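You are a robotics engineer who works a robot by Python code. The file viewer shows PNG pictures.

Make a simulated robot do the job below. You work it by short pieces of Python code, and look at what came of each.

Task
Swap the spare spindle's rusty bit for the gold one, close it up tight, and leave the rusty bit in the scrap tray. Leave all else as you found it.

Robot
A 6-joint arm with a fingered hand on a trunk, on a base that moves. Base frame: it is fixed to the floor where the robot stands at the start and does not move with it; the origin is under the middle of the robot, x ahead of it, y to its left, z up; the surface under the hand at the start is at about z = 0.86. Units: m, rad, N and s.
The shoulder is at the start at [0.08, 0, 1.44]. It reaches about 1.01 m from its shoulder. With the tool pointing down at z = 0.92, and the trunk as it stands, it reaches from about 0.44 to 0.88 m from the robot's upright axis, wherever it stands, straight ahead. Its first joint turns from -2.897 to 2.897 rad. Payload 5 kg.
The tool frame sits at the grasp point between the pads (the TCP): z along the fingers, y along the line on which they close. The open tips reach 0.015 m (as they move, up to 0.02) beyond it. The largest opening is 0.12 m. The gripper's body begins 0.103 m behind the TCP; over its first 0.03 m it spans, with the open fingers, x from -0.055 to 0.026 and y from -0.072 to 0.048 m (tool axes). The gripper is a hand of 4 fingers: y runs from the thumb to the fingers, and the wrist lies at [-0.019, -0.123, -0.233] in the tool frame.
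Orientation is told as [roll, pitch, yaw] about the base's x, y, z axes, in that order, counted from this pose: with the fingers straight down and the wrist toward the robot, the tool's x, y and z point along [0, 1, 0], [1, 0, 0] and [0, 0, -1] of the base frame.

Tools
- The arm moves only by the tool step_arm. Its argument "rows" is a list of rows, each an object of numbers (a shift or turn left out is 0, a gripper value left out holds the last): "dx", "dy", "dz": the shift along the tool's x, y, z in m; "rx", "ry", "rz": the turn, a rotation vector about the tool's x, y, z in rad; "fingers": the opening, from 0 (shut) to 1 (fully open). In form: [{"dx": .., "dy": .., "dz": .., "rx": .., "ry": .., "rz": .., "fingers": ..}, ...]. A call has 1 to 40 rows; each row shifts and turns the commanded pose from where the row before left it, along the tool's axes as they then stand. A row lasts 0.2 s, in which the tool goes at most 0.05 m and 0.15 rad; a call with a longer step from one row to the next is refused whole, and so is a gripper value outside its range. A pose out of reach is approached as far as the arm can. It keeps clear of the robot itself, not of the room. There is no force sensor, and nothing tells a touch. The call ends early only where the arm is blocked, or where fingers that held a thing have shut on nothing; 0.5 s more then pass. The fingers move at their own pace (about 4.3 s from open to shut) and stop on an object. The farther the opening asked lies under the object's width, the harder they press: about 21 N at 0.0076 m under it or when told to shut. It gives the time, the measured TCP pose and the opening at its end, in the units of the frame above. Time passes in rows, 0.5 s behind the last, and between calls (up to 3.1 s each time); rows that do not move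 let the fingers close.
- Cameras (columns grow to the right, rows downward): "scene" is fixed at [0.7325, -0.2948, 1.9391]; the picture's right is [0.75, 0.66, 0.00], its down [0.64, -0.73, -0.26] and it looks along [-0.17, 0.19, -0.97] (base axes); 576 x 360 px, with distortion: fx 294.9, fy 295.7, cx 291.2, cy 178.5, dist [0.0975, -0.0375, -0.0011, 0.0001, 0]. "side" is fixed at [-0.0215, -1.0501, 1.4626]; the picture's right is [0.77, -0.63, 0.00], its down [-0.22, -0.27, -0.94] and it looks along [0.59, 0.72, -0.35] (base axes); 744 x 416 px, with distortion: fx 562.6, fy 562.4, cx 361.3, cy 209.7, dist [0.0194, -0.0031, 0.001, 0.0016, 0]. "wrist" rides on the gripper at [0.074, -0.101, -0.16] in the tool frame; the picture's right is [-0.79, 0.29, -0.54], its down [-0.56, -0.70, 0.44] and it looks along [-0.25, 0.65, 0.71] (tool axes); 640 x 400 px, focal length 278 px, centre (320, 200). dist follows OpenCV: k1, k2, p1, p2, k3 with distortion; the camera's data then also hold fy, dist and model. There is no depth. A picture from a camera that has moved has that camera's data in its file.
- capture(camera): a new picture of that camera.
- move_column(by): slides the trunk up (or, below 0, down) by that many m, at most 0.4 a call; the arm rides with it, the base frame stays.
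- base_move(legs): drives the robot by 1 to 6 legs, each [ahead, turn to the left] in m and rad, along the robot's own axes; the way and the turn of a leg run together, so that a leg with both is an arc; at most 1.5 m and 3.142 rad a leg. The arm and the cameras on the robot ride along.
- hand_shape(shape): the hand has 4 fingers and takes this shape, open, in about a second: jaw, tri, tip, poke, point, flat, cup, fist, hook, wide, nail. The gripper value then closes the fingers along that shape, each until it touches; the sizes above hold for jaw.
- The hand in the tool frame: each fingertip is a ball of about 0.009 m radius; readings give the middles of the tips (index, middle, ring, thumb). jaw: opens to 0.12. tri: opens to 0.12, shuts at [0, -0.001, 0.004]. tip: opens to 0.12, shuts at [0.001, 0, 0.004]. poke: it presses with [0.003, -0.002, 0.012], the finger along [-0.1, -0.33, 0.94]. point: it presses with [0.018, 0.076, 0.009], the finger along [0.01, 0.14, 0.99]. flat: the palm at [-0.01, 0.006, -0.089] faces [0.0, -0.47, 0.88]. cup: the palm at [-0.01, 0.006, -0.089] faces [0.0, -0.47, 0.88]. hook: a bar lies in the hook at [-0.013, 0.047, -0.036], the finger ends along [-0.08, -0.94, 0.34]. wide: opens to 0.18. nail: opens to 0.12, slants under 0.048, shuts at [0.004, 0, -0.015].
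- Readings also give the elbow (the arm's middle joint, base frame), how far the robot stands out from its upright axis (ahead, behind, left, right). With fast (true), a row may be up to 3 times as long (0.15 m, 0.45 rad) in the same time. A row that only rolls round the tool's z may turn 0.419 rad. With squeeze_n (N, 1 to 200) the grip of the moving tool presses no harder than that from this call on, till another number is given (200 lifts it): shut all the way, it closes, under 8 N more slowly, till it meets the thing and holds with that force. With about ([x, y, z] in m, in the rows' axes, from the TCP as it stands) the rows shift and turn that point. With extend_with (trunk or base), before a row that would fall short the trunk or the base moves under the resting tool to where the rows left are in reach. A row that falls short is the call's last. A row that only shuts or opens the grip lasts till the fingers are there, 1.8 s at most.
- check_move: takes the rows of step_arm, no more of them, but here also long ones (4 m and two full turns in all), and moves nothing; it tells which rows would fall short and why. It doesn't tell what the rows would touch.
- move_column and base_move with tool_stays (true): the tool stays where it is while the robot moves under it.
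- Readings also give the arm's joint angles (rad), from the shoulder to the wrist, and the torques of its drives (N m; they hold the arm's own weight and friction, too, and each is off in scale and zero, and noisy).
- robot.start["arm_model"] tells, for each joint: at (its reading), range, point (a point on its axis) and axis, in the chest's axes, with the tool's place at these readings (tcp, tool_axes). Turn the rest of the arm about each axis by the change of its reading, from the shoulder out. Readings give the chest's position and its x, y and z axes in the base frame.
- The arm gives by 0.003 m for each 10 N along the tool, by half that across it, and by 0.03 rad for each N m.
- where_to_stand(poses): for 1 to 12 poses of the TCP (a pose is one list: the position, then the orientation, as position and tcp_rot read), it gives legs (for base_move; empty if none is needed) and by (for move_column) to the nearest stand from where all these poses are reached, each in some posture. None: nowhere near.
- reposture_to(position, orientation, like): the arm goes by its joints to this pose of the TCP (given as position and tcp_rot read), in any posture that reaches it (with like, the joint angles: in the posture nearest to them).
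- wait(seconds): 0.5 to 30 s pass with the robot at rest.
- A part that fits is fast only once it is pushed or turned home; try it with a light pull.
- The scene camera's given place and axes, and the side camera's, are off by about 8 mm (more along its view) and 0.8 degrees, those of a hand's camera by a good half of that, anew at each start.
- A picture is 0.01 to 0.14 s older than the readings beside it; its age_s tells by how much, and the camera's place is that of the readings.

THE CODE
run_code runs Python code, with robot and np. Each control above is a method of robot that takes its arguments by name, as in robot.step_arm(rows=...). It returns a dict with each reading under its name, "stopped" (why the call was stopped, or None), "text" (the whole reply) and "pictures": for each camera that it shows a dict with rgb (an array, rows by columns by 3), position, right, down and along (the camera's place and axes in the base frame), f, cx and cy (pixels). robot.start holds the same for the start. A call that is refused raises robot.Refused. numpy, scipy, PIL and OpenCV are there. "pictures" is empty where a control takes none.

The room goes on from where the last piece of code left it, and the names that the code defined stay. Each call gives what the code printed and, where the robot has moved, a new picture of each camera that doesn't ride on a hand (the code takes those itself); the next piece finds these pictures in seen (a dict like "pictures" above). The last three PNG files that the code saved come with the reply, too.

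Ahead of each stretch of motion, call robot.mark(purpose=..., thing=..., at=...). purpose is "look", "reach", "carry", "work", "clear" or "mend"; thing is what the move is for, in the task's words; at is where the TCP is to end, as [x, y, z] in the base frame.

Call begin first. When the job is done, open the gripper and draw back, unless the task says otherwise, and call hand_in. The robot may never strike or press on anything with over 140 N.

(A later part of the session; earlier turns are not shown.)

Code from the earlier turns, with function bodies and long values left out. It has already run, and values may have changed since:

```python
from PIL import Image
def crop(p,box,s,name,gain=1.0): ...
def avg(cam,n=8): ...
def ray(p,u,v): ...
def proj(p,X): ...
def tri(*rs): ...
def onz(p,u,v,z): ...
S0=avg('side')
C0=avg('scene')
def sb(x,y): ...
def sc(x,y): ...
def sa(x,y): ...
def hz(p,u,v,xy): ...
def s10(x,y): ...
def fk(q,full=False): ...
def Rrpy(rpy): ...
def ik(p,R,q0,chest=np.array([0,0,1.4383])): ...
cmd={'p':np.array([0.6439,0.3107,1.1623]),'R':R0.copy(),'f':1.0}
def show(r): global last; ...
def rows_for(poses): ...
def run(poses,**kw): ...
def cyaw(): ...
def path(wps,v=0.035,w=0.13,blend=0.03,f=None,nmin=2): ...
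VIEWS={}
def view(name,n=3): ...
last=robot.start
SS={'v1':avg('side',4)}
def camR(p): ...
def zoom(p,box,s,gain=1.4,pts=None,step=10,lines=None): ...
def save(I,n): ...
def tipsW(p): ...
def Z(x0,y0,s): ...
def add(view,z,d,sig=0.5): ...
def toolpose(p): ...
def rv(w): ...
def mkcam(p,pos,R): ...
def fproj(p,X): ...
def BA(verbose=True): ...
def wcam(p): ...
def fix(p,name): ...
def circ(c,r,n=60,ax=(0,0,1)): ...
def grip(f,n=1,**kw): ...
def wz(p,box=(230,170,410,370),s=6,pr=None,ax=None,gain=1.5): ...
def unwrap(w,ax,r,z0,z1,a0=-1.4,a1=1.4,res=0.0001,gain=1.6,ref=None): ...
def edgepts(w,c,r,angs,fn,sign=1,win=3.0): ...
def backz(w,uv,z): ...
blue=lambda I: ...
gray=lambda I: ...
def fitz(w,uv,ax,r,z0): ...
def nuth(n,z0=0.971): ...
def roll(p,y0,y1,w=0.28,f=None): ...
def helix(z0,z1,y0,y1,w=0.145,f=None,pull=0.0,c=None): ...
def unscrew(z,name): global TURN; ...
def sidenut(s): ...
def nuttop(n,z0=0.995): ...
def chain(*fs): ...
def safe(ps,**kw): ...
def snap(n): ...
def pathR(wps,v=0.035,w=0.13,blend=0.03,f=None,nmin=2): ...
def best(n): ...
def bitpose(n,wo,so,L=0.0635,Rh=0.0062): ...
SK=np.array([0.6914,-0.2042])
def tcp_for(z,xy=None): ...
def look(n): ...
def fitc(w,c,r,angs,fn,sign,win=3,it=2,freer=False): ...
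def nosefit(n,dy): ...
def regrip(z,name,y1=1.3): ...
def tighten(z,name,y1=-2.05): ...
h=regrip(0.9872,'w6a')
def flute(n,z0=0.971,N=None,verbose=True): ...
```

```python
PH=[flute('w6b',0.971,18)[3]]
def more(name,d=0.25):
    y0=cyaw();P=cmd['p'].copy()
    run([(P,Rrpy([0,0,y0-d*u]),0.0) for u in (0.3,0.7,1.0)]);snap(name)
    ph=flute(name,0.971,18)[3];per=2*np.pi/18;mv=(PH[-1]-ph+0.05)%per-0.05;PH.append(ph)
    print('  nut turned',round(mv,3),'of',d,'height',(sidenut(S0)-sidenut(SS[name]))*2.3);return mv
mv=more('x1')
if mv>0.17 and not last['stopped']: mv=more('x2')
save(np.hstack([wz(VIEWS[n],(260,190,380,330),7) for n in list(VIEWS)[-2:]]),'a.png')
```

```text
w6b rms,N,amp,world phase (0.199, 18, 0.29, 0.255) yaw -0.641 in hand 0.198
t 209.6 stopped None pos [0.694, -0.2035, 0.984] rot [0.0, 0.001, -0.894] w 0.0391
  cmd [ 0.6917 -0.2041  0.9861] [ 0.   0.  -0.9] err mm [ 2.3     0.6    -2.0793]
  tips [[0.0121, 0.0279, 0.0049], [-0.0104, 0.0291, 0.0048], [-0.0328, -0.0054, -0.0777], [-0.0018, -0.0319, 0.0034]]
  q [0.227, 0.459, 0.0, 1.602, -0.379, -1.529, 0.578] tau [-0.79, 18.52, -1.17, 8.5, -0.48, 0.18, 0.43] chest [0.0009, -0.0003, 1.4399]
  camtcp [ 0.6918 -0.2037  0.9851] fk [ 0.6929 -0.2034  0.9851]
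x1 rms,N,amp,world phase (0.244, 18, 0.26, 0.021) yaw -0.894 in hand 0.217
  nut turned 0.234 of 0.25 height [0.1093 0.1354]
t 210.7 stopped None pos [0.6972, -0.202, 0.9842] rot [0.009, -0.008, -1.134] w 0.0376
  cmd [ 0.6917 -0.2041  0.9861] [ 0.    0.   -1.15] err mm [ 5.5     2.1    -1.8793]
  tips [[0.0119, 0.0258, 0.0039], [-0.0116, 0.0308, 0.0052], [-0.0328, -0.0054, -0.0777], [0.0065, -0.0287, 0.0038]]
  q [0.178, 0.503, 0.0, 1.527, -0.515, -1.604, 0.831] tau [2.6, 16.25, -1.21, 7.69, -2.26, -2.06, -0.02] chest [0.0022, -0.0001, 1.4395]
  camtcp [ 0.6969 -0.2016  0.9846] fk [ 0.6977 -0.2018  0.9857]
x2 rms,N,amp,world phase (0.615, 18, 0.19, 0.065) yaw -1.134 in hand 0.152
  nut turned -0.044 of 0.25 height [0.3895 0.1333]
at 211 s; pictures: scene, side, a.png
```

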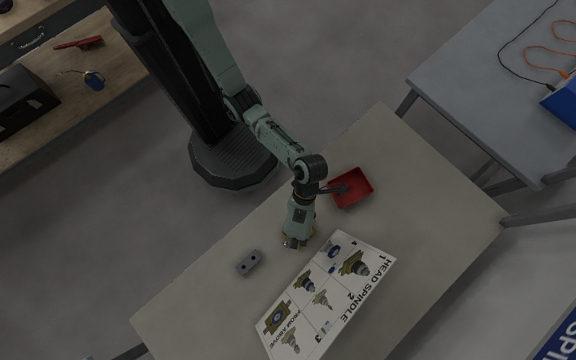

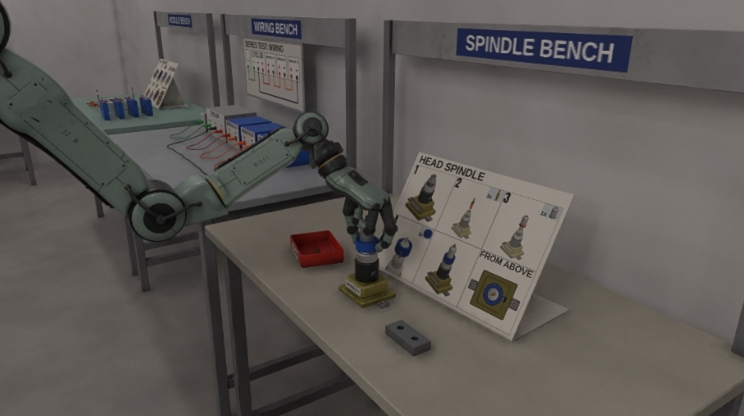

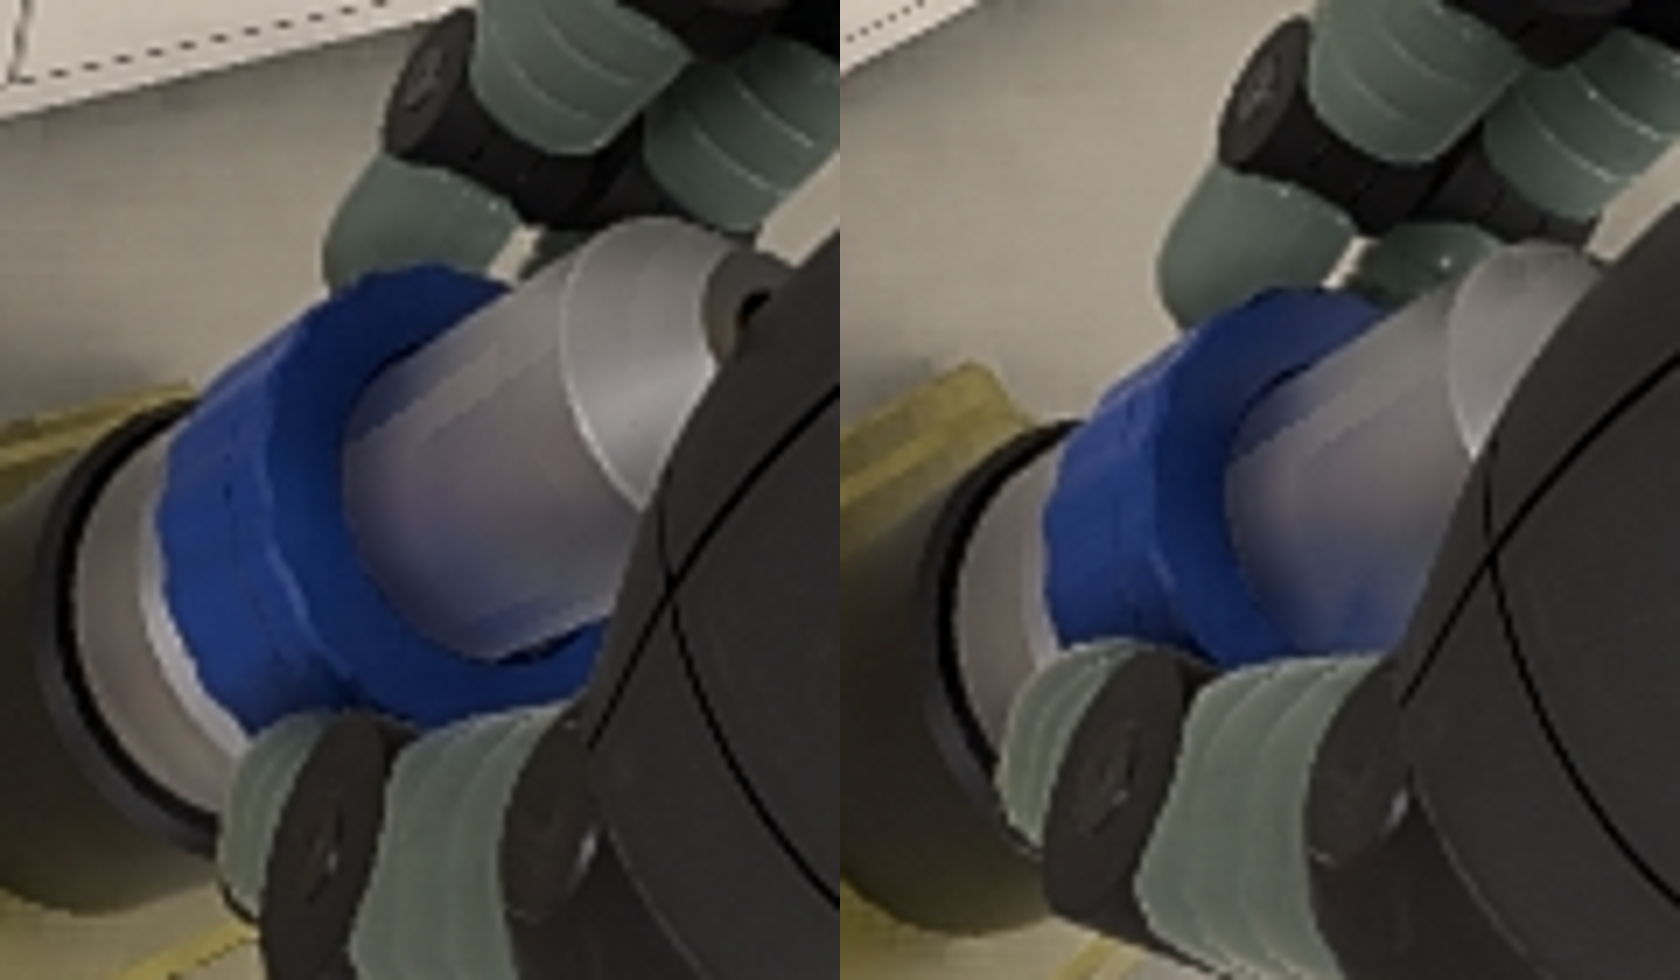

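```python
def flute2(n,a0=-1.1,a1=0.1,z0=0.971):
    w,t,R=best(n);an=np.linspace(a0,a1,80)
    c=fitc(w,np.r_[SK,0.9458],0.023,np.linspace(-1.0,0.4,40),gray,-1,3)[0];c[2]=z0
    Q=backz(w,edgepts(w,c,0.0243,an,lambda I:I[...,0],1,2.5),z0)[:,:2]-c[:2]
    th=np.unwrap(np.arctan2(Q[:,1],Q[:,0]));rr=np.linalg.norm(Q,axis=1)*1e3;k=18
    A=np.c_[np.cos(k*th),np.sin(k*th),np.ones(len(th)),np.cos(th),np.sin(th)];x=np.linalg.lstsq(A,rr,rcond=None)[0]
    print(n,'rms %.2f amp %.2f phase %.3f'%(np.std(A@x-rr),np.hypot(*x[:2]),np.arctan2(x[1],x[0])/k%(2*np.pi/k)),'mean r %.2f'%rr.mean(),'yaw',VIEWS[n]['rpy'][2],c)
    return unwrap(w,c[:2],0.024,0.94,1.0,-0.9,0.9,gain=2,ref=1.0)
I=[flute2(n) for n in ['v2','v3','g1','g2','w6b','x1','x2']]
save(np.hstack([I[0]]+I[-3:]),'a.png')
save(np.hstack([zoom(s,(345,215,391,270),11,1.7) for s in [S0,SS['x1'],SS['x2']]]),'b.png')
print(last['text'])
```

```text
v2 rms 0.09 amp 0.27 phase 0.267 mean r 24.52 yaw -1.498 [ 0.6922 -0.2042  0.971 ]
v3 rms 0.49 amp 0.19 phase 0.276 mean r 24.64 yaw -2.052 [ 0.6922 -0.2044  0.971 ]
g1 rms 0.37 amp 0.38 phase 0.282 mean r 24.57 yaw -2.051 [ 0.692  -0.2044  0.971 ]
g2 rms 0.27 amp 0.11 phase 0.151 mean r 24.65 yaw -0.995 [ 0.692  -0.2044  0.971 ]
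w6b rms 0.27 amp 0.27 phase 0.274 mean r 24.65 yaw -0.641 [ 0.6925 -0.2049  0.971 ]
x1 rms 0.32 amp 0.33 phase 0.037 mean r 24.78 yaw -0.894 [ 0.692  -0.2041  0.971 ]
x2 rms 0.54 amp 0.08 phase 0.070 mean r 24.61 yaw -1.134 [ 0.6918 -0.2048  0.971 ]
time_s: 210.7
position: [0.6972, -0.202, 0.9842]
tcp_rot: [0.009, -0.008, -1.134]
width: 0.0376
shape: tri
fingertips: [[0.0119, 0.0258, 0.0039], [-0.0116, 0.0308, 0.0052], [-0.0328, -0.0054, -0.0777], [0.0065, -0.0287, 0.0038]]
joint angles: [0.178, 0.503, 0.0, 1.527, -0.515, -1.604, 0.831]
joint torques: [2.6, 16.25, -1.21, 7.69, -2.26, -2.06, -0.02]
elbow: [0.3082, -0.0413, 1.1024]
joints allow a turn about the tool's z of: [1.396, -2.793]
trunk travel left (down, up): [-0.719, 0.121]
robot x, y, heading: [-0.0021, -0.0013, 0.002]
stands out: [0.745, 0.296, 0.338, 0.338]
chest position: [0.0022, -0.0001, 1.4395]
chest axes: [[1.0, 0.0004, -0.0017], [-0.0004, 1.0, 0.0001], [0.0017, -0.0001, 1.0]]
at 211 s; pictures: a.png, b.png
```

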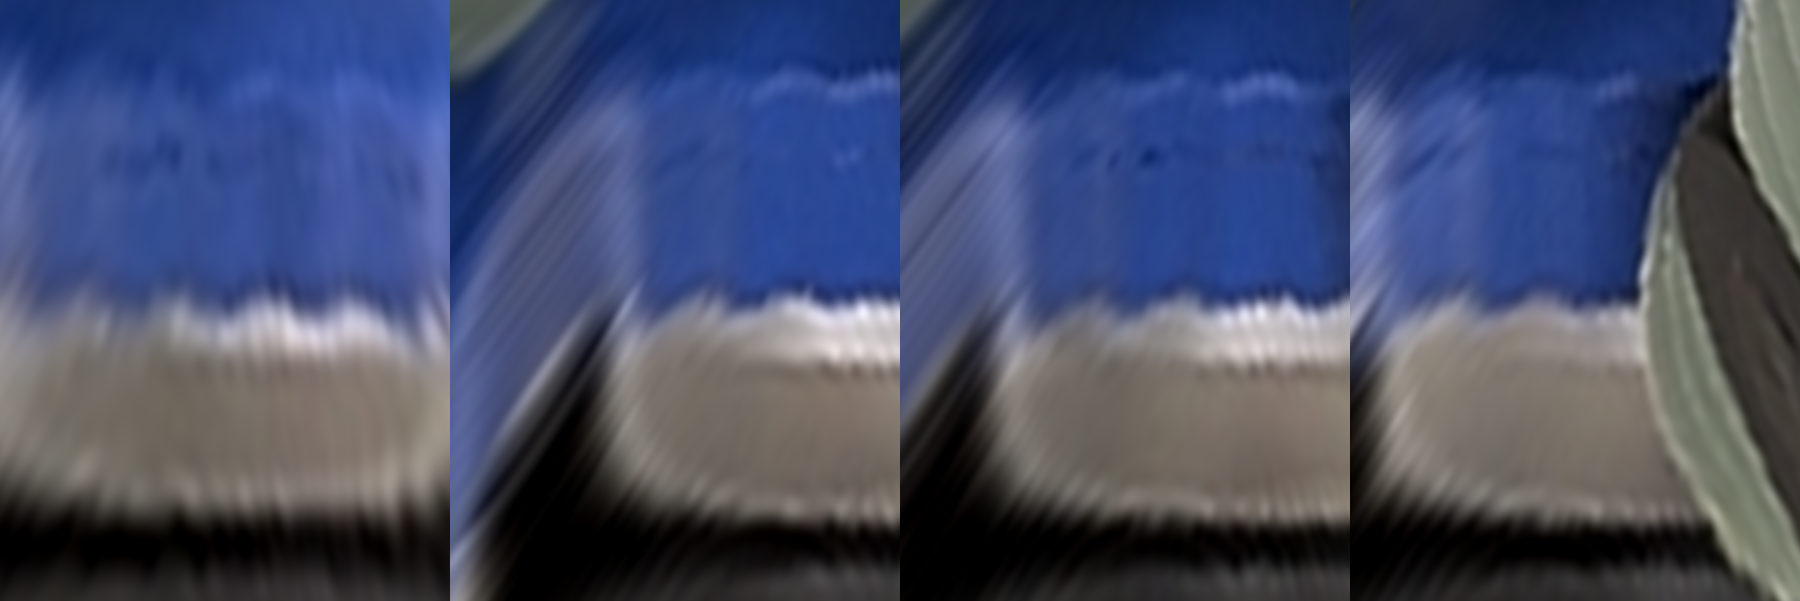

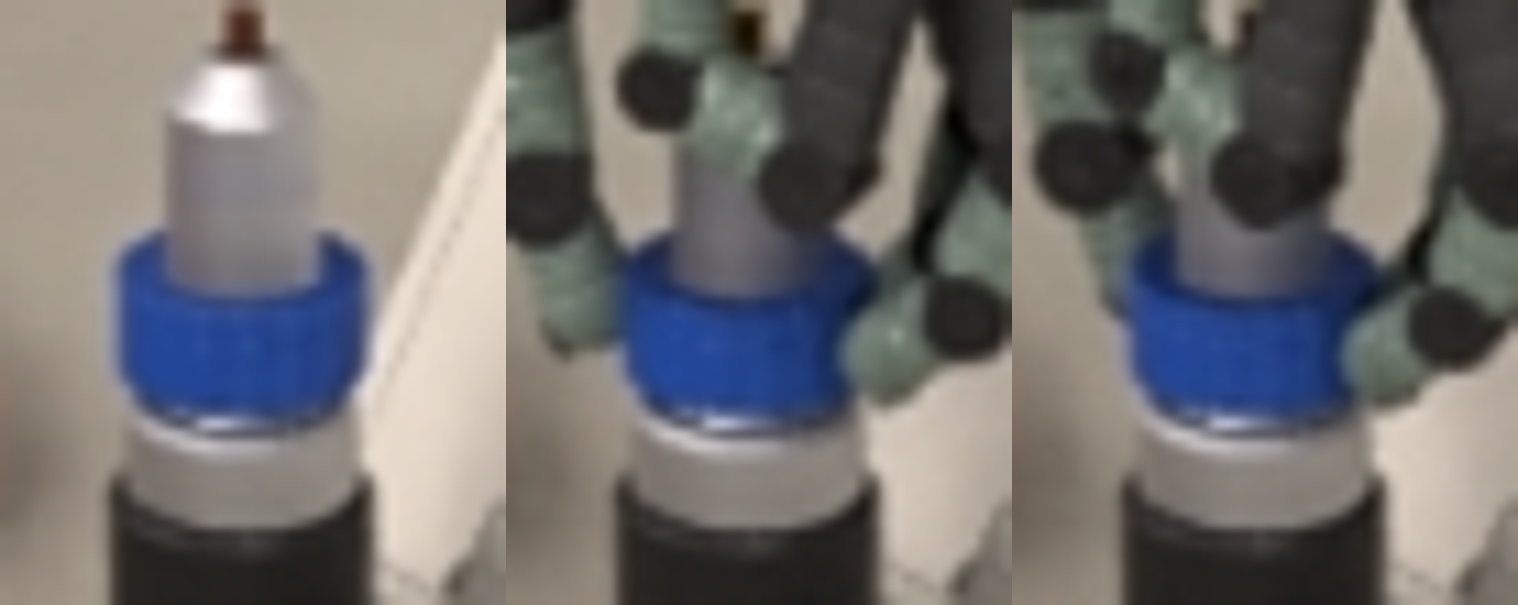

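```python
r=grip(0.52);snap('x3');print(best('x3')[1],(sidenut(S0)-sidenut(SS['x3']))*2.3)
flute('x3',0.971,18)
I=[flute2(n) for n in ['v2','x1','x2','x3']];save(np.hstack(I),'a.png')
save(np.hstack([wz(VIEWS[n],(260,190,380,330),7) for n in ['g2','x3']]),'b.png')
```

```text
t 212.2 stopped None pos [0.6911, -0.2034, 0.9848] rot [0.004, -0.004, -1.149] w 0.0628
  cmd [ 0.6917 -0.2041  0.9861] [ 0.    0.   -1.15] err mm [-0.6     0.7    -1.2793]
  tips [[0.0105, 0.0402, 0.0045], [-0.0118, 0.0396, 0.0048], [-0.0323, -0.0078, -0.0662], [0.0003, -0.0419, 0.004]]
  q [0.18, 0.503, 0.0, 1.527, -0.52, -1.614, 0.836] tau [0.08, 20.62, -1.19, 9.43, -0.9, 0.86, 0.09] chest [-0.0, 0.0008, 1.4402]
  camtcp [ 0.6913 -0.203   0.9843] fk [ 0.6925 -0.2027  0.9859]
[ 0.6916 -0.2031  0.985 ] [0.59   0.0966]
x3 rms,N,amp,world phase (0.139, 18, 0.24, 0.01) yaw -1.149 in hand 0.112
v2 rms 0.09 amp 0.27 phase 0.267 mean r 24.52 yaw -1.498 [ 0.6922 -0.2042  0.971 ]
x1 rms 0.32 amp 0.33 phase 0.037 mean r 24.78 yaw -0.894 [ 0.692  -0.2041  0.971 ]
x2 rms 0.54 amp 0.08 phase 0.070 mean r 24.61 yaw -1.134 [ 0.6918 -0.2048  0.971 ]
x3 rms 0.26 amp 0.13 phase 0.002 mean r 24.73 yaw -1.149 [ 0.6914 -0.2042  0.971 ]
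at 212 s; pictures: scene, side, a.png, b.png
```

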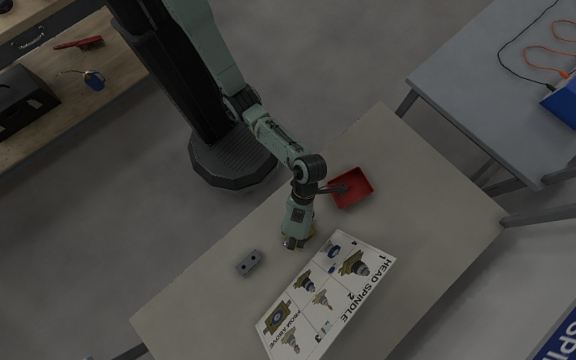

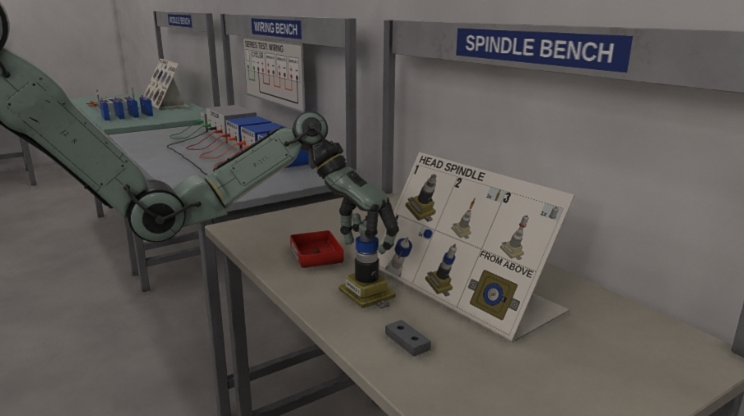

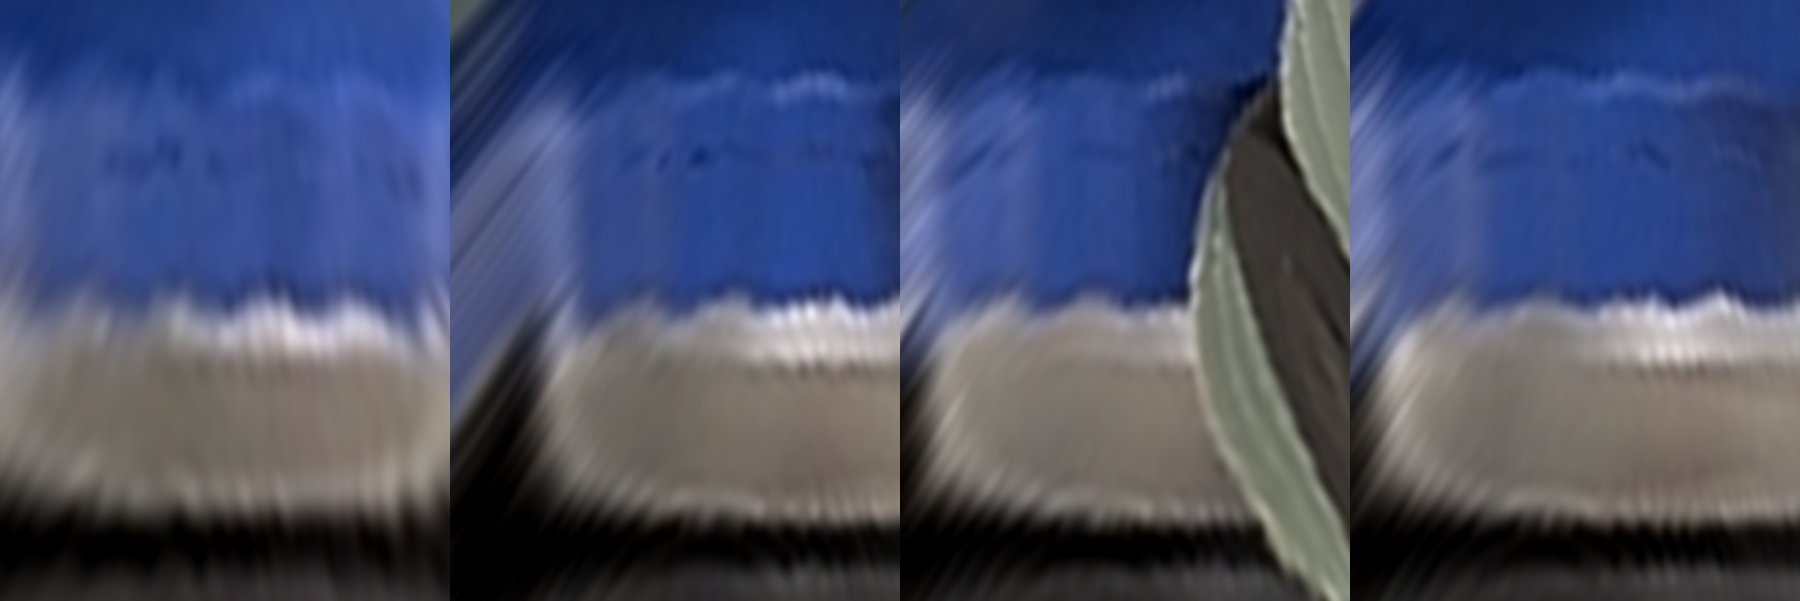

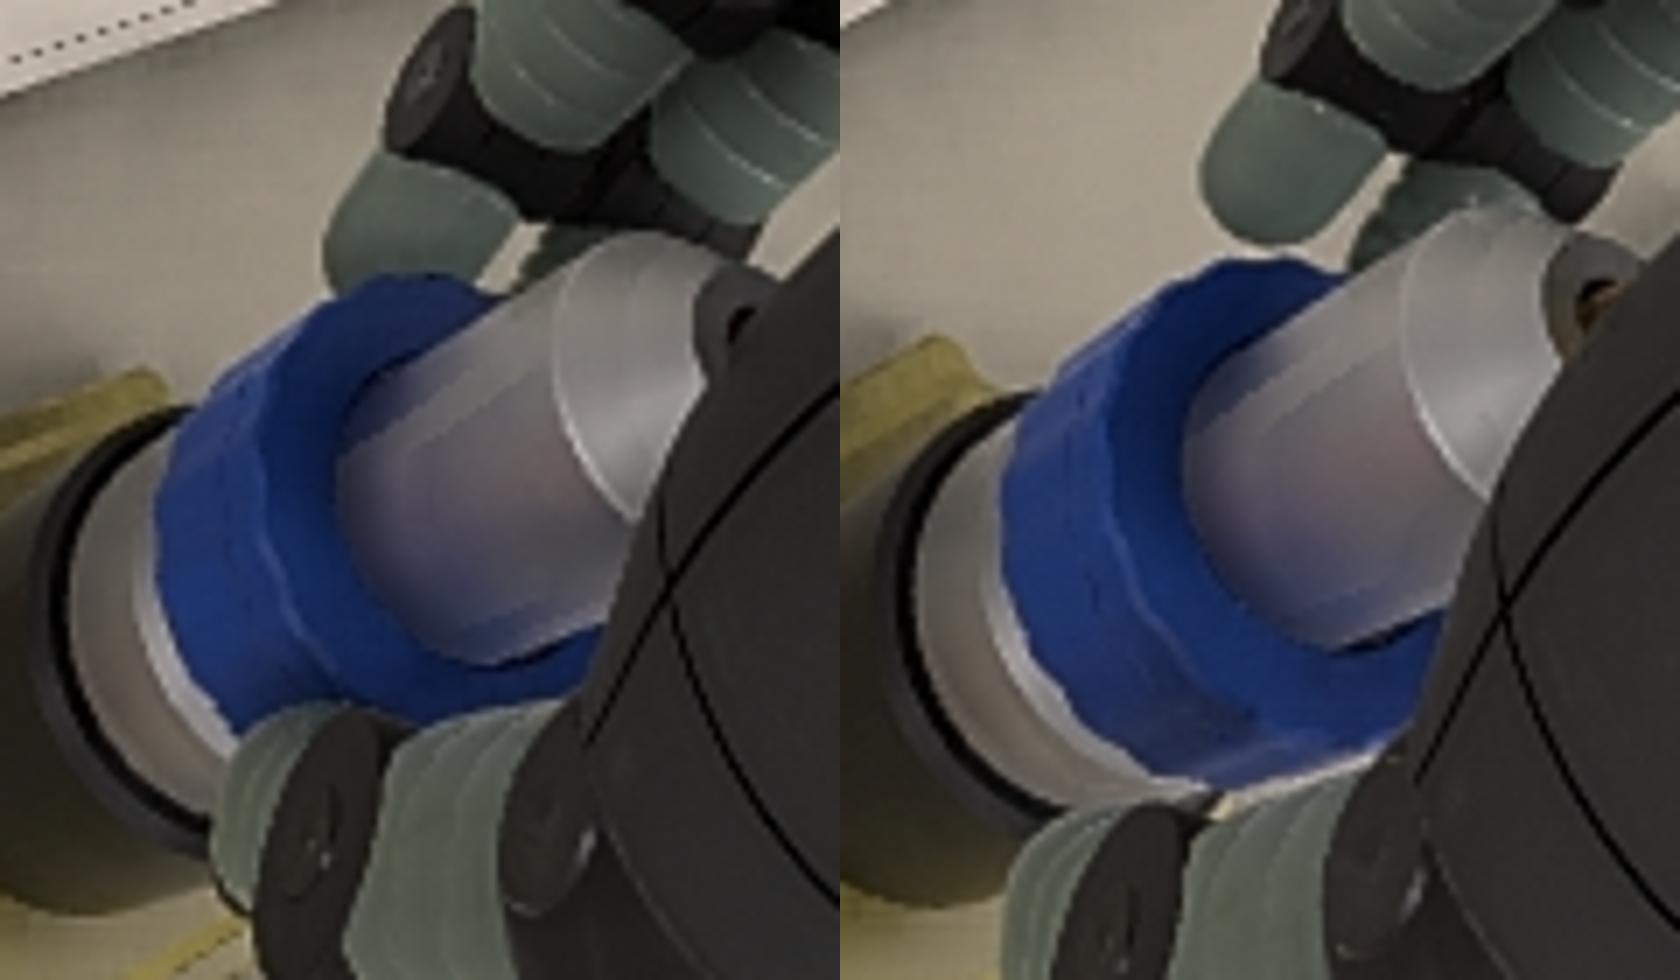

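```python
cmd['p']=best('x3')[1]
P=np.array([0.6912,-0.2039,0.9862])
r=run([(P,cmd['R'],0.45),(P,cmd['R'],0.0),(P,cmd['R'],0.0)]);snap('x4');PH.append(flute('x4',0.971,18)[3])
mv=more('x5',0.15)
I=[flute2(n) for n in ['x3','x4','x5']];save(np.hstack(I),'a.png')
save(np.hstack([wz(VIEWS[n],(260,190,380,330),7) for n in ['x4','x5']]),'b.png')
```

```text
t 214.3 stopped None pos [0.6913, -0.2033, 0.9858] rot [0.004, -0.004, -1.149] w 0.0406
  cmd [ 0.6912 -0.2039  0.9862] [ 0.    0.   -1.15] err mm [ 0.1  0.6 -0.4]
  tips [[0.0108, 0.0289, 0.0049], [-0.0128, 0.0293, 0.0046], [-0.0334, -0.008, -0.0743], [-0.0006, -0.0308, 0.0026]]
  q [0.182, 0.501, 0.0, 1.531, -0.52, -1.616, 0.833] tau [-0.12, 21.05, -1.48, 9.18, -0.93, 1.0, 0.04] chest [-0.0001, 0.0008, 1.4402]
  camtcp [ 0.6912 -0.2046  0.9856] fk [ 0.691  -0.2038  0.986 ]
x4 rms,N,amp,world phase (0.235, 18, 0.18, 0.005) yaw -1.149 in hand 0.107
t 215.4 stopped None pos [0.6924, -0.2036, 0.9858] rot [-0.003, -0.004, -1.289] w 0.0391
  cmd [ 0.6912 -0.2039  0.9862] [ 0.   0.  -1.3] err mm [ 1.2  0.3 -0.4]
  tips [[0.0118, 0.0283, 0.0043], [-0.0104, 0.029, 0.0048], [-0.0336, -0.0051, -0.0768], [-0.0041, -0.0319, 0.0026]]
  q [0.159, 0.539, 0.0, 1.47, -0.583, -1.676, 0.969] tau [1.13, 20.49, -1.28, 9.47, -1.75, -0.06, 0.24] chest [0.0006, -0.0003, 1.4405]
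  camtcp [ 0.6922 -0.2035  0.9855] fk [ 0.6927 -0.2038  0.9878]
x5 rms,N,amp,world phase (0.17, 18, 0.35, 0.013) yaw -1.289 in hand 0.255
  nut turned -0.008 of 0.15 height [0.6142 0.1409]
x3 rms 0.26 amp 0.13 phase 0.002 mean r 24.73 yaw -1.149 [ 0.6914 -0.2042  0.971 ]
x4 rms 0.23 amp 0.13 phase 0.327 mean r 24.74 yaw -1.149 [ 0.6918 -0.2044  0.971 ]
x5 rms 0.31 amp 0.41 phase 0.026 mean r 24.68 yaw -1.289 [ 0.6918 -0.2048  0.971 ]
at 215 s; pictures: scene, side, a.png, b.png
```

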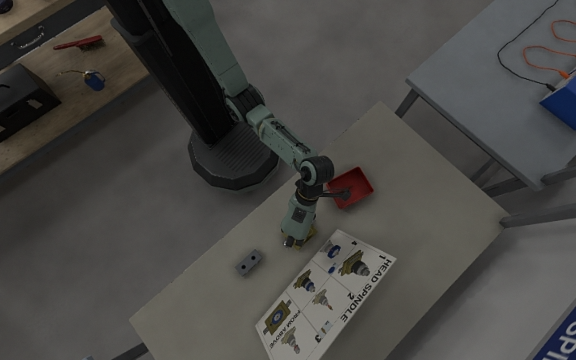

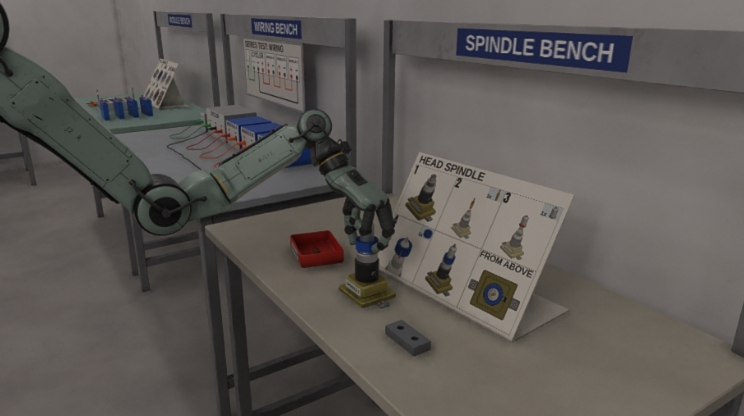

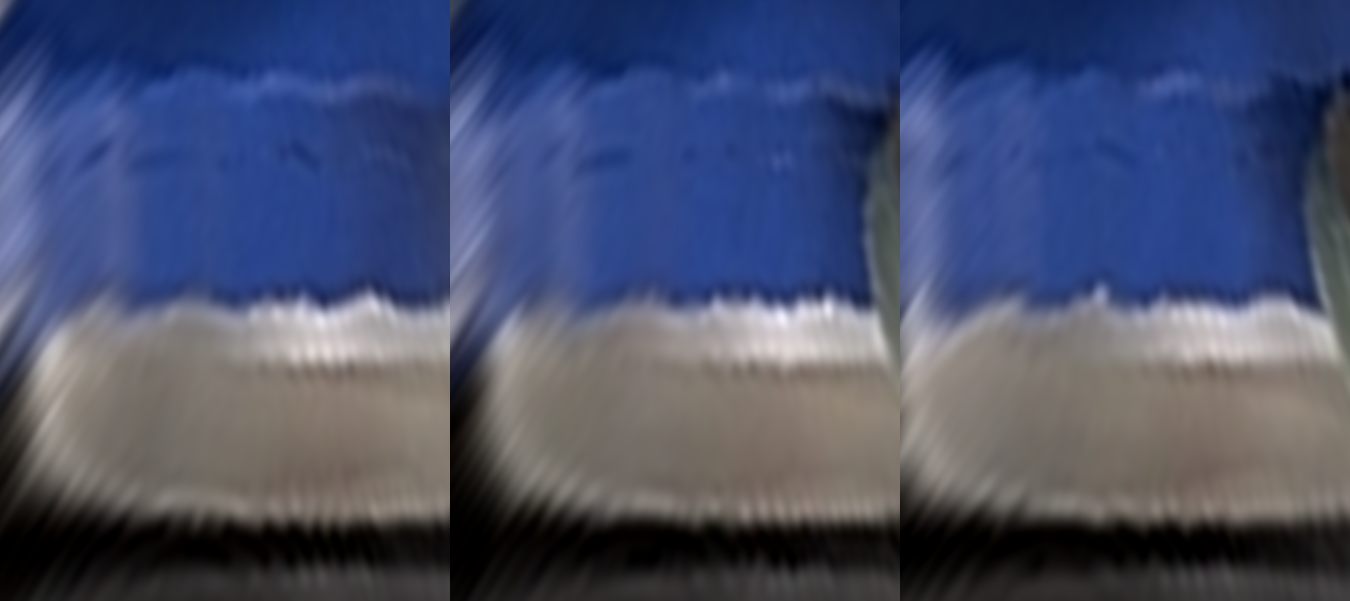

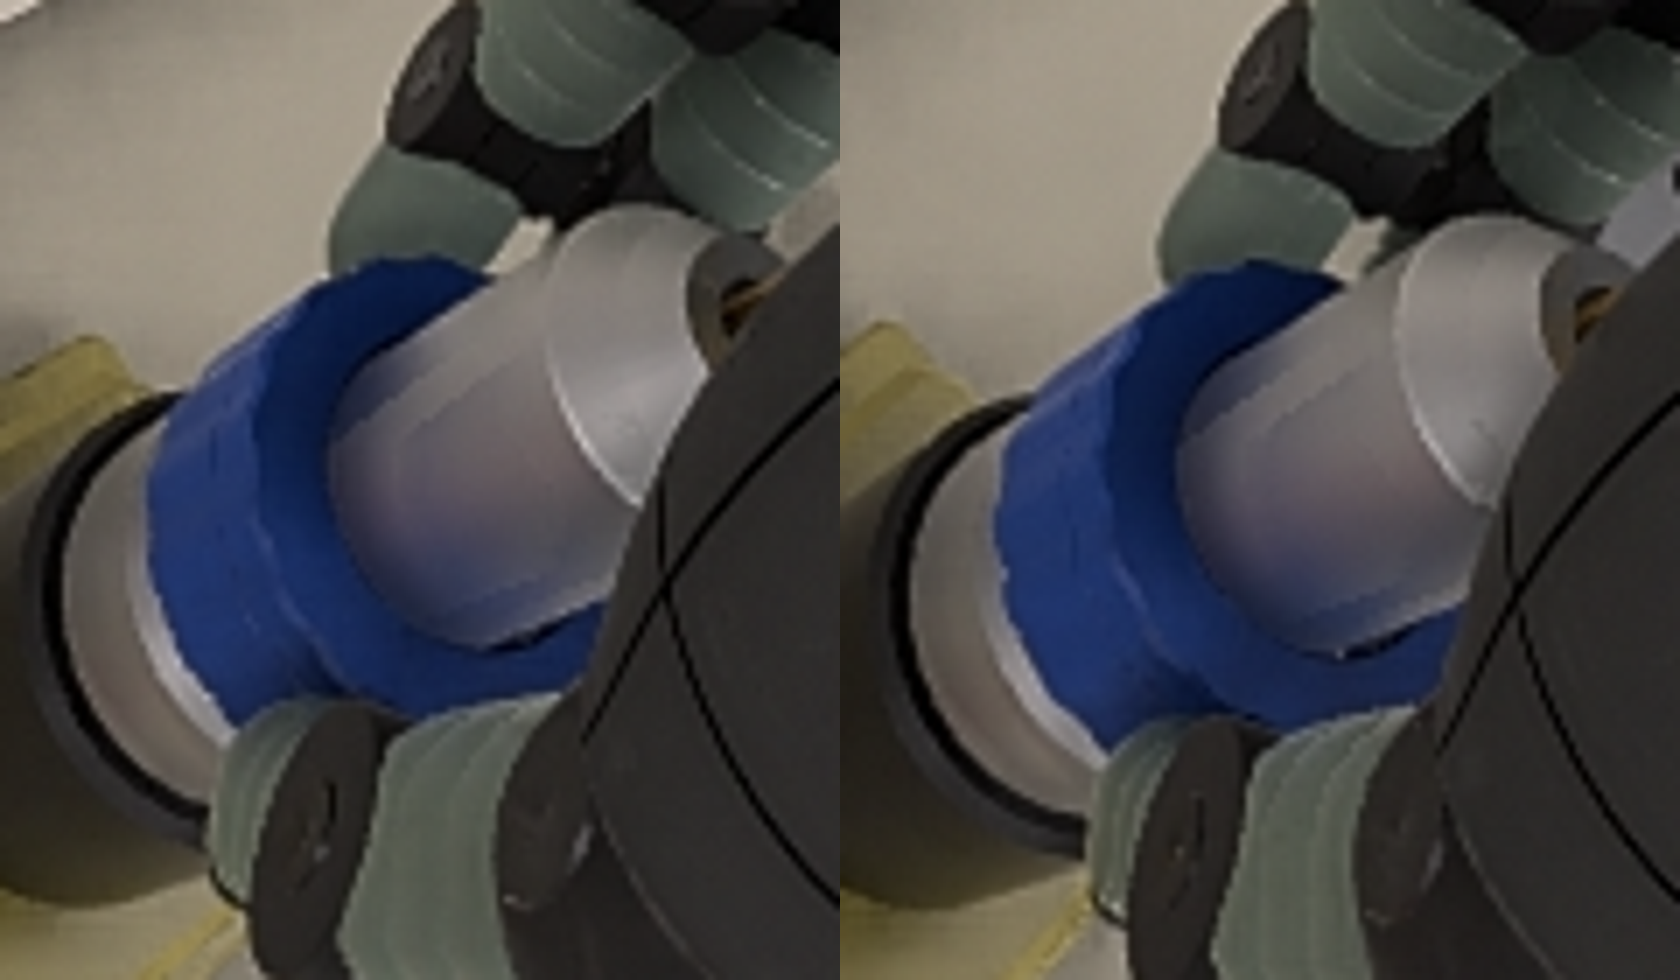

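```python
robot.mark(purpose='clear',thing='blue nut of the spare spindle',at=[0.62,-0.06,1.10])
r=grip(0.58);snap('y0')
cmd['p']=best('y0')[1]
r=safe(path([(0.691,-0.204,1.075,-1.3)],v=0.022));snap('y1');SS['y1']=avg('side',10)
for n in ['v1','v2','y0','y1']: print(n,(sidenut(S0)-sidenut(SS[n]))*2.3)
flute('y1',0.971,18)
for n in ['v2','y1']:
    w,t,R=best(n);c=fitc(w,np.r_[SK,0.9458],0.023,np.linspace(-1.0,1.0,40),gray,-1,3)[0]
    an=np.linspace(-0.7,0.7,80);print(n,c,fitz(w,edgepts(w,np.r_[c[:2],0.971],0.0243,an,blue,-1,3),c[:2],0.0243,0.971))
save(np.hstack([wz(VIEWS[n],(205,240,325,340),7) for n in ['v2','y1']]),'a.png')
save(np.hstack([zoom(s,(345,208,391,270),14,1.7) for s in [SS['v2'],SS['y1']]]),'b.png')
```

```text
t 216.9 stopped None pos [0.691, -0.2039, 0.9849] rot [0.0, -0.002, -1.298] w 0.0691
  cmd [ 0.6912 -0.2039  0.9862] [ 0.   0.  -1.3] err mm [-0.2  0.  -1.3]
  tips [[0.0102, 0.0434, 0.005], [-0.0105, 0.044, 0.0056], [-0.0329, -0.0078, -0.0659], [-0.0015, -0.0455, 0.0036]]
  q [0.161, 0.538, 0.0, 1.468, -0.583, -1.679, 0.976] tau [0.23, 20.9, -1.76, 8.91, -1.08, 0.86, 0.16] chest [-0.0003, -0.0006, 1.4404]
  camtcp [ 0.6905 -0.206   0.9865] fk [ 0.6903 -0.205   0.9861]
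t 218.6 stopped None pos [0.6919, -0.2031, 1.0761] rot [0.0, -0.002, -1.298] w 0.0691
  cmd [ 0.691 -0.204  1.075] [ 0.   0.  -1.3] err mm [0.9 0.9 1.1]
  tips [[0.0102, 0.0434, 0.005], [-0.0105, 0.044, 0.0056], [-0.0329, -0.0078, -0.0659], [0.0002, -0.0447, 0.003]]
  q [0.159, 0.634, 0.0, 1.583, -0.607, -1.854, 0.857] tau [-0.15, 22.0, -1.32, 8.01, -0.93, 0.99, 0.11] chest [-0.0003, -0.0006, 1.4404]
  camtcp [ 0.6916 -0.2042  1.0755] fk [ 0.6914 -0.204   1.0764]
v1 [0.012 0.022]
v2 [-0.0298  0.0608]
y0 [0.7746 0.0157]
y1 [0.3042 0.0873]
y1 rms,N,amp,world phase (0.206, 18, 0.22, 0.014) yaw -1.298 in hand 0.265
v2 [ 0.6922 -0.2041  0.9458] (np.float64(0.9706542556626876), np.float64(0.22253326216007438))
y1 [ 0.6919 -0.2055  0.9458] (np.float64(0.9710153354254504), np.float64(0.22859754962017598))
at 219 s; pictures: scene, side, a.png, b.png
```

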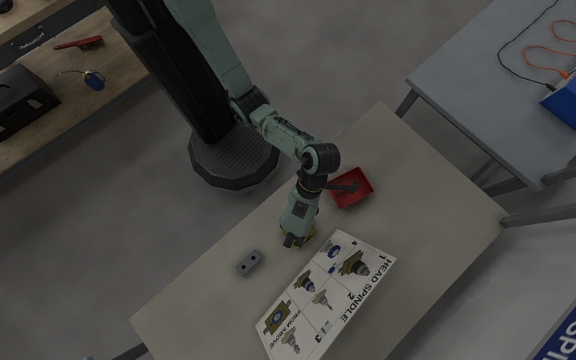

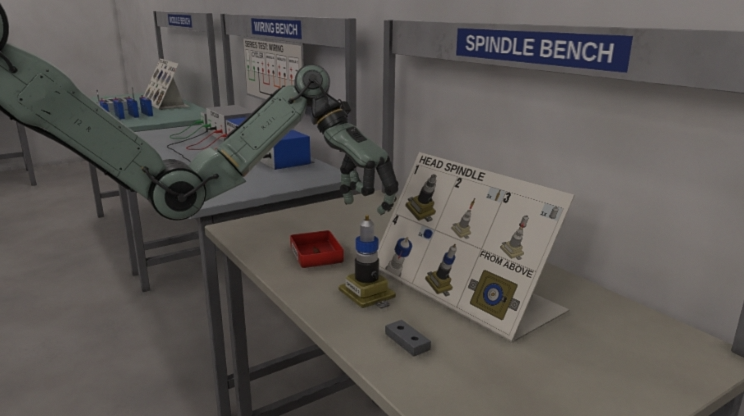

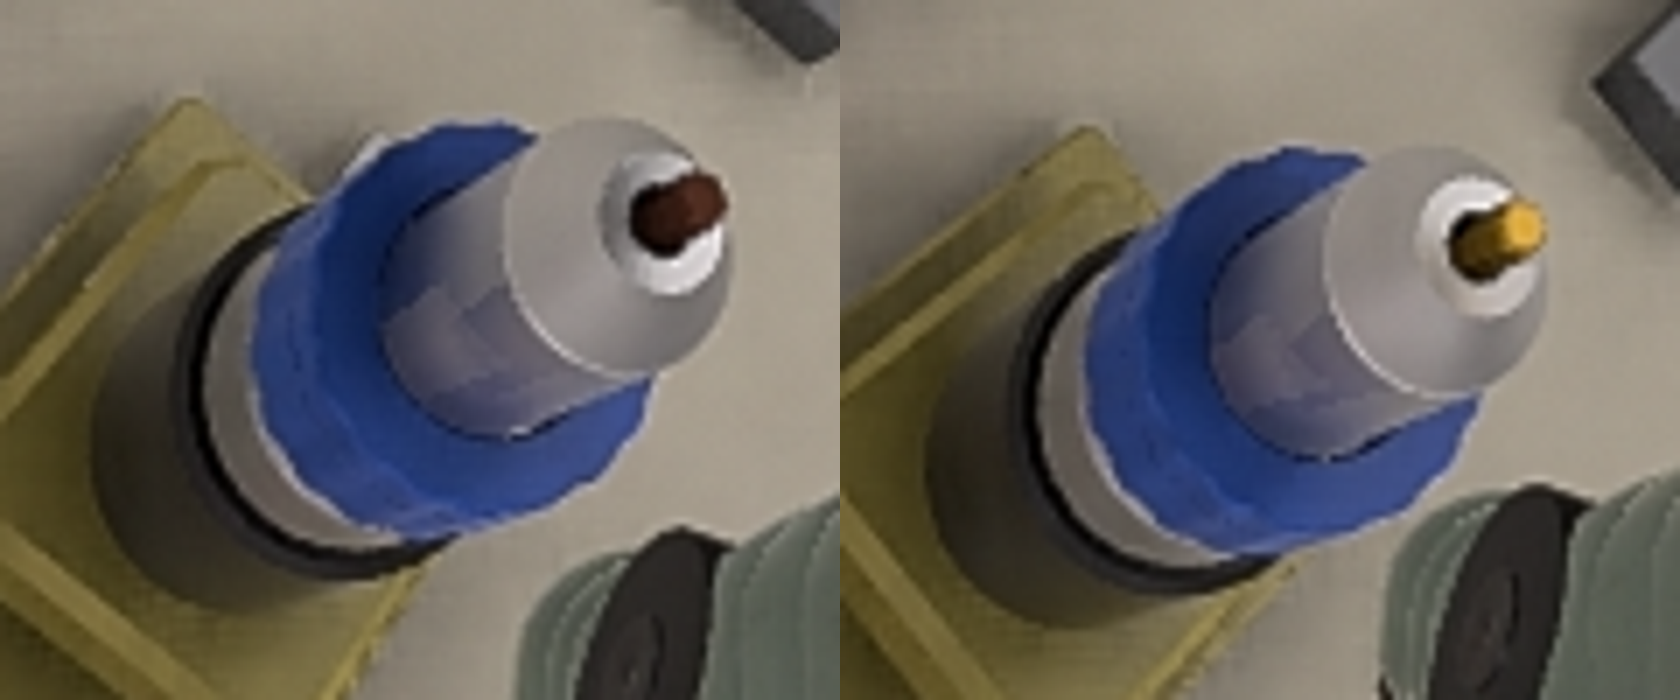

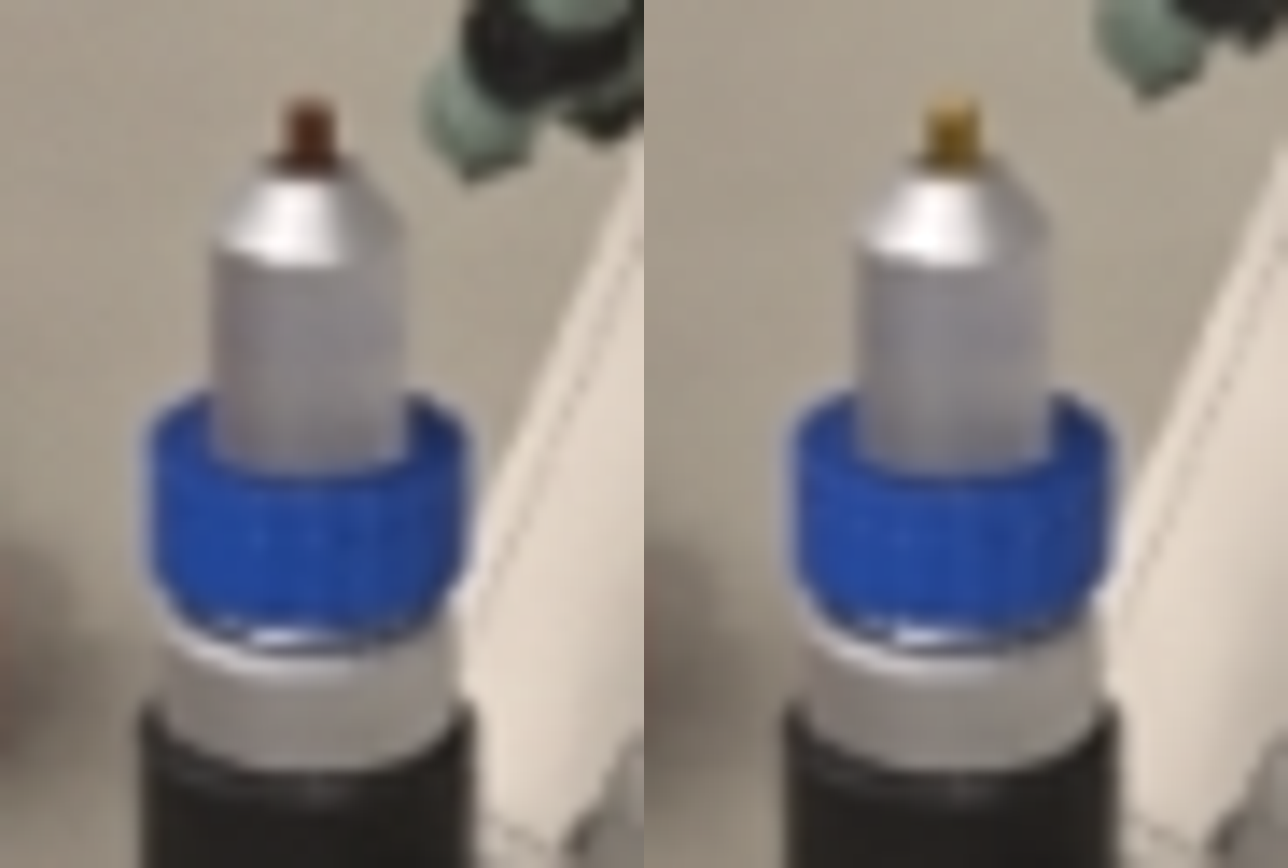

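```python
def cen(s):
    I=s['rgb'].astype(float);B=blue(I);o=[]
    for cols in [(356,357,358),(375,376,377)]:
        b=B[232:256,list(cols)].mean(1);bg=b[:2].mean();m=b[10:15].mean()
        a=np.clip((b-bg)/(m-bg),-.2,1.2);o+=[a[:10].sum(),-a[15:22].sum()]
    G=I[...,0]
    b=G[246:253,360:374].mean(1);o.append((b[3:]-b[:2].mean()).sum()/100)
    return np.array(o)*2.3
SS['y1']=avg('side',20)
for n in ['v1','v2','y1','x3','x1','w6b','w6a','g3','w5a','u2']: print(n,cen(SS[n])-cen(S0))
def dif(a,b):
    A=a['rgb'][225:265,347:388];B=b['rgb'][225:265,347:388];B=B*A.mean()/B.mean()
    return np.array(Image.fromarray(np.clip(128+6*(A-B),0,255).astype(np.uint8)).resize((41*12,40*12),Image.NEAREST))
sh=dict(SS['v2']);from scipy.ndimage import shift
sh['rgb']=shift(SS['v2']['rgb'],(-0.15/2.3,0,0),order=3,mode='nearest')
save(np.hstack([dif(SS['y1'],SS['v2']),dif(sh,SS['v2']),dif(SS['v1'],SS['v2'])]),'a.png')
```

```text
v1 [-0.2112  0.0995  0.1513  0.1501  0.016 ]
v2 [-0.0787  0.0315 -0.4992 -0.0131  0.0238]
y1 [ 0.2822 -0.1004  0.2566  0.0098  0.0259]
x3 [-1.0755 -0.1645 -1.8026 -0.13    0.0645]
x1 [-1.3531  0.3208  2.7962  0.028   0.0739]
w6b [-1.669   0.3697 -2.1178  0.0929  0.1154]
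w6a [ 3.1731  1.7401 -2.4483 -8.7346 -0.1487]
g3 [ 2.1697  2.1199 -2.3808 -6.1901 -0.3902]
w5a [ 3.3464  3.2797 -3.8514 -7.2901  0.1963]
u2 [  3.0498   3.4824  -1.3093 -10.447    0.1257]
at 219 s; pictures: a.png
```

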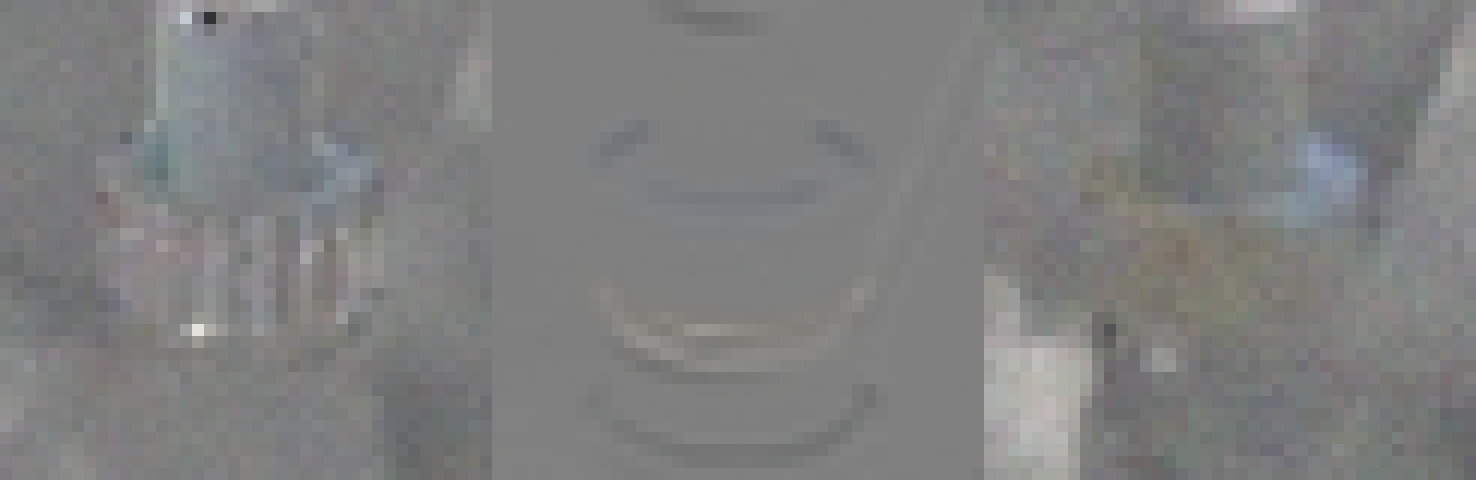

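```python
robot.mark(purpose='clear',thing='spare spindle',at=[0.60,-0.12,1.11])
r=safe(path([(0.675,-0.19,1.10,-1.15),(0.60,-0.12,1.11,-0.7)],v=0.028,f=1.0))
CF=avg('scene',4);SF=avg('side',6);print((sidenut(S0)-sidenut(SF))*2.3)
save(np.hstack([zoom(c,(220,150,410,330),4,1.7) for c in [C0,CF]]),'a.png')
save(np.hstack([zoom(c,(280,200,450,370),5,1.7) for c in [S0,SF]]),'b.png')
```

```text
t 220.4 stopped None pos [0.6014, -0.1189, 1.1105] rot [0.002, 0.001, -0.705] w 0.1139
  cmd [ 0.6  -0.12  1.11] [ 0.   0.  -0.7] err mm [1.4 1.1 0.5]
  tips [[0.0103, 0.0687, 0.0043], [-0.0115, 0.068, 0.0051], [-0.0329, -0.0078, -0.0659], [0.0001, -0.07, 0.0023]]
  q [0.131, 0.41, 0.0, 2.145, -0.36, -1.965, 0.333] tau [0.63, 16.5, -1.23, 6.97, -0.23, 1.3, 0.16] chest [-0.0001, -0.0007, 1.4404]
[0.246  0.1524]
at 225 s; pictures: scene, side, a.png, b.png
```

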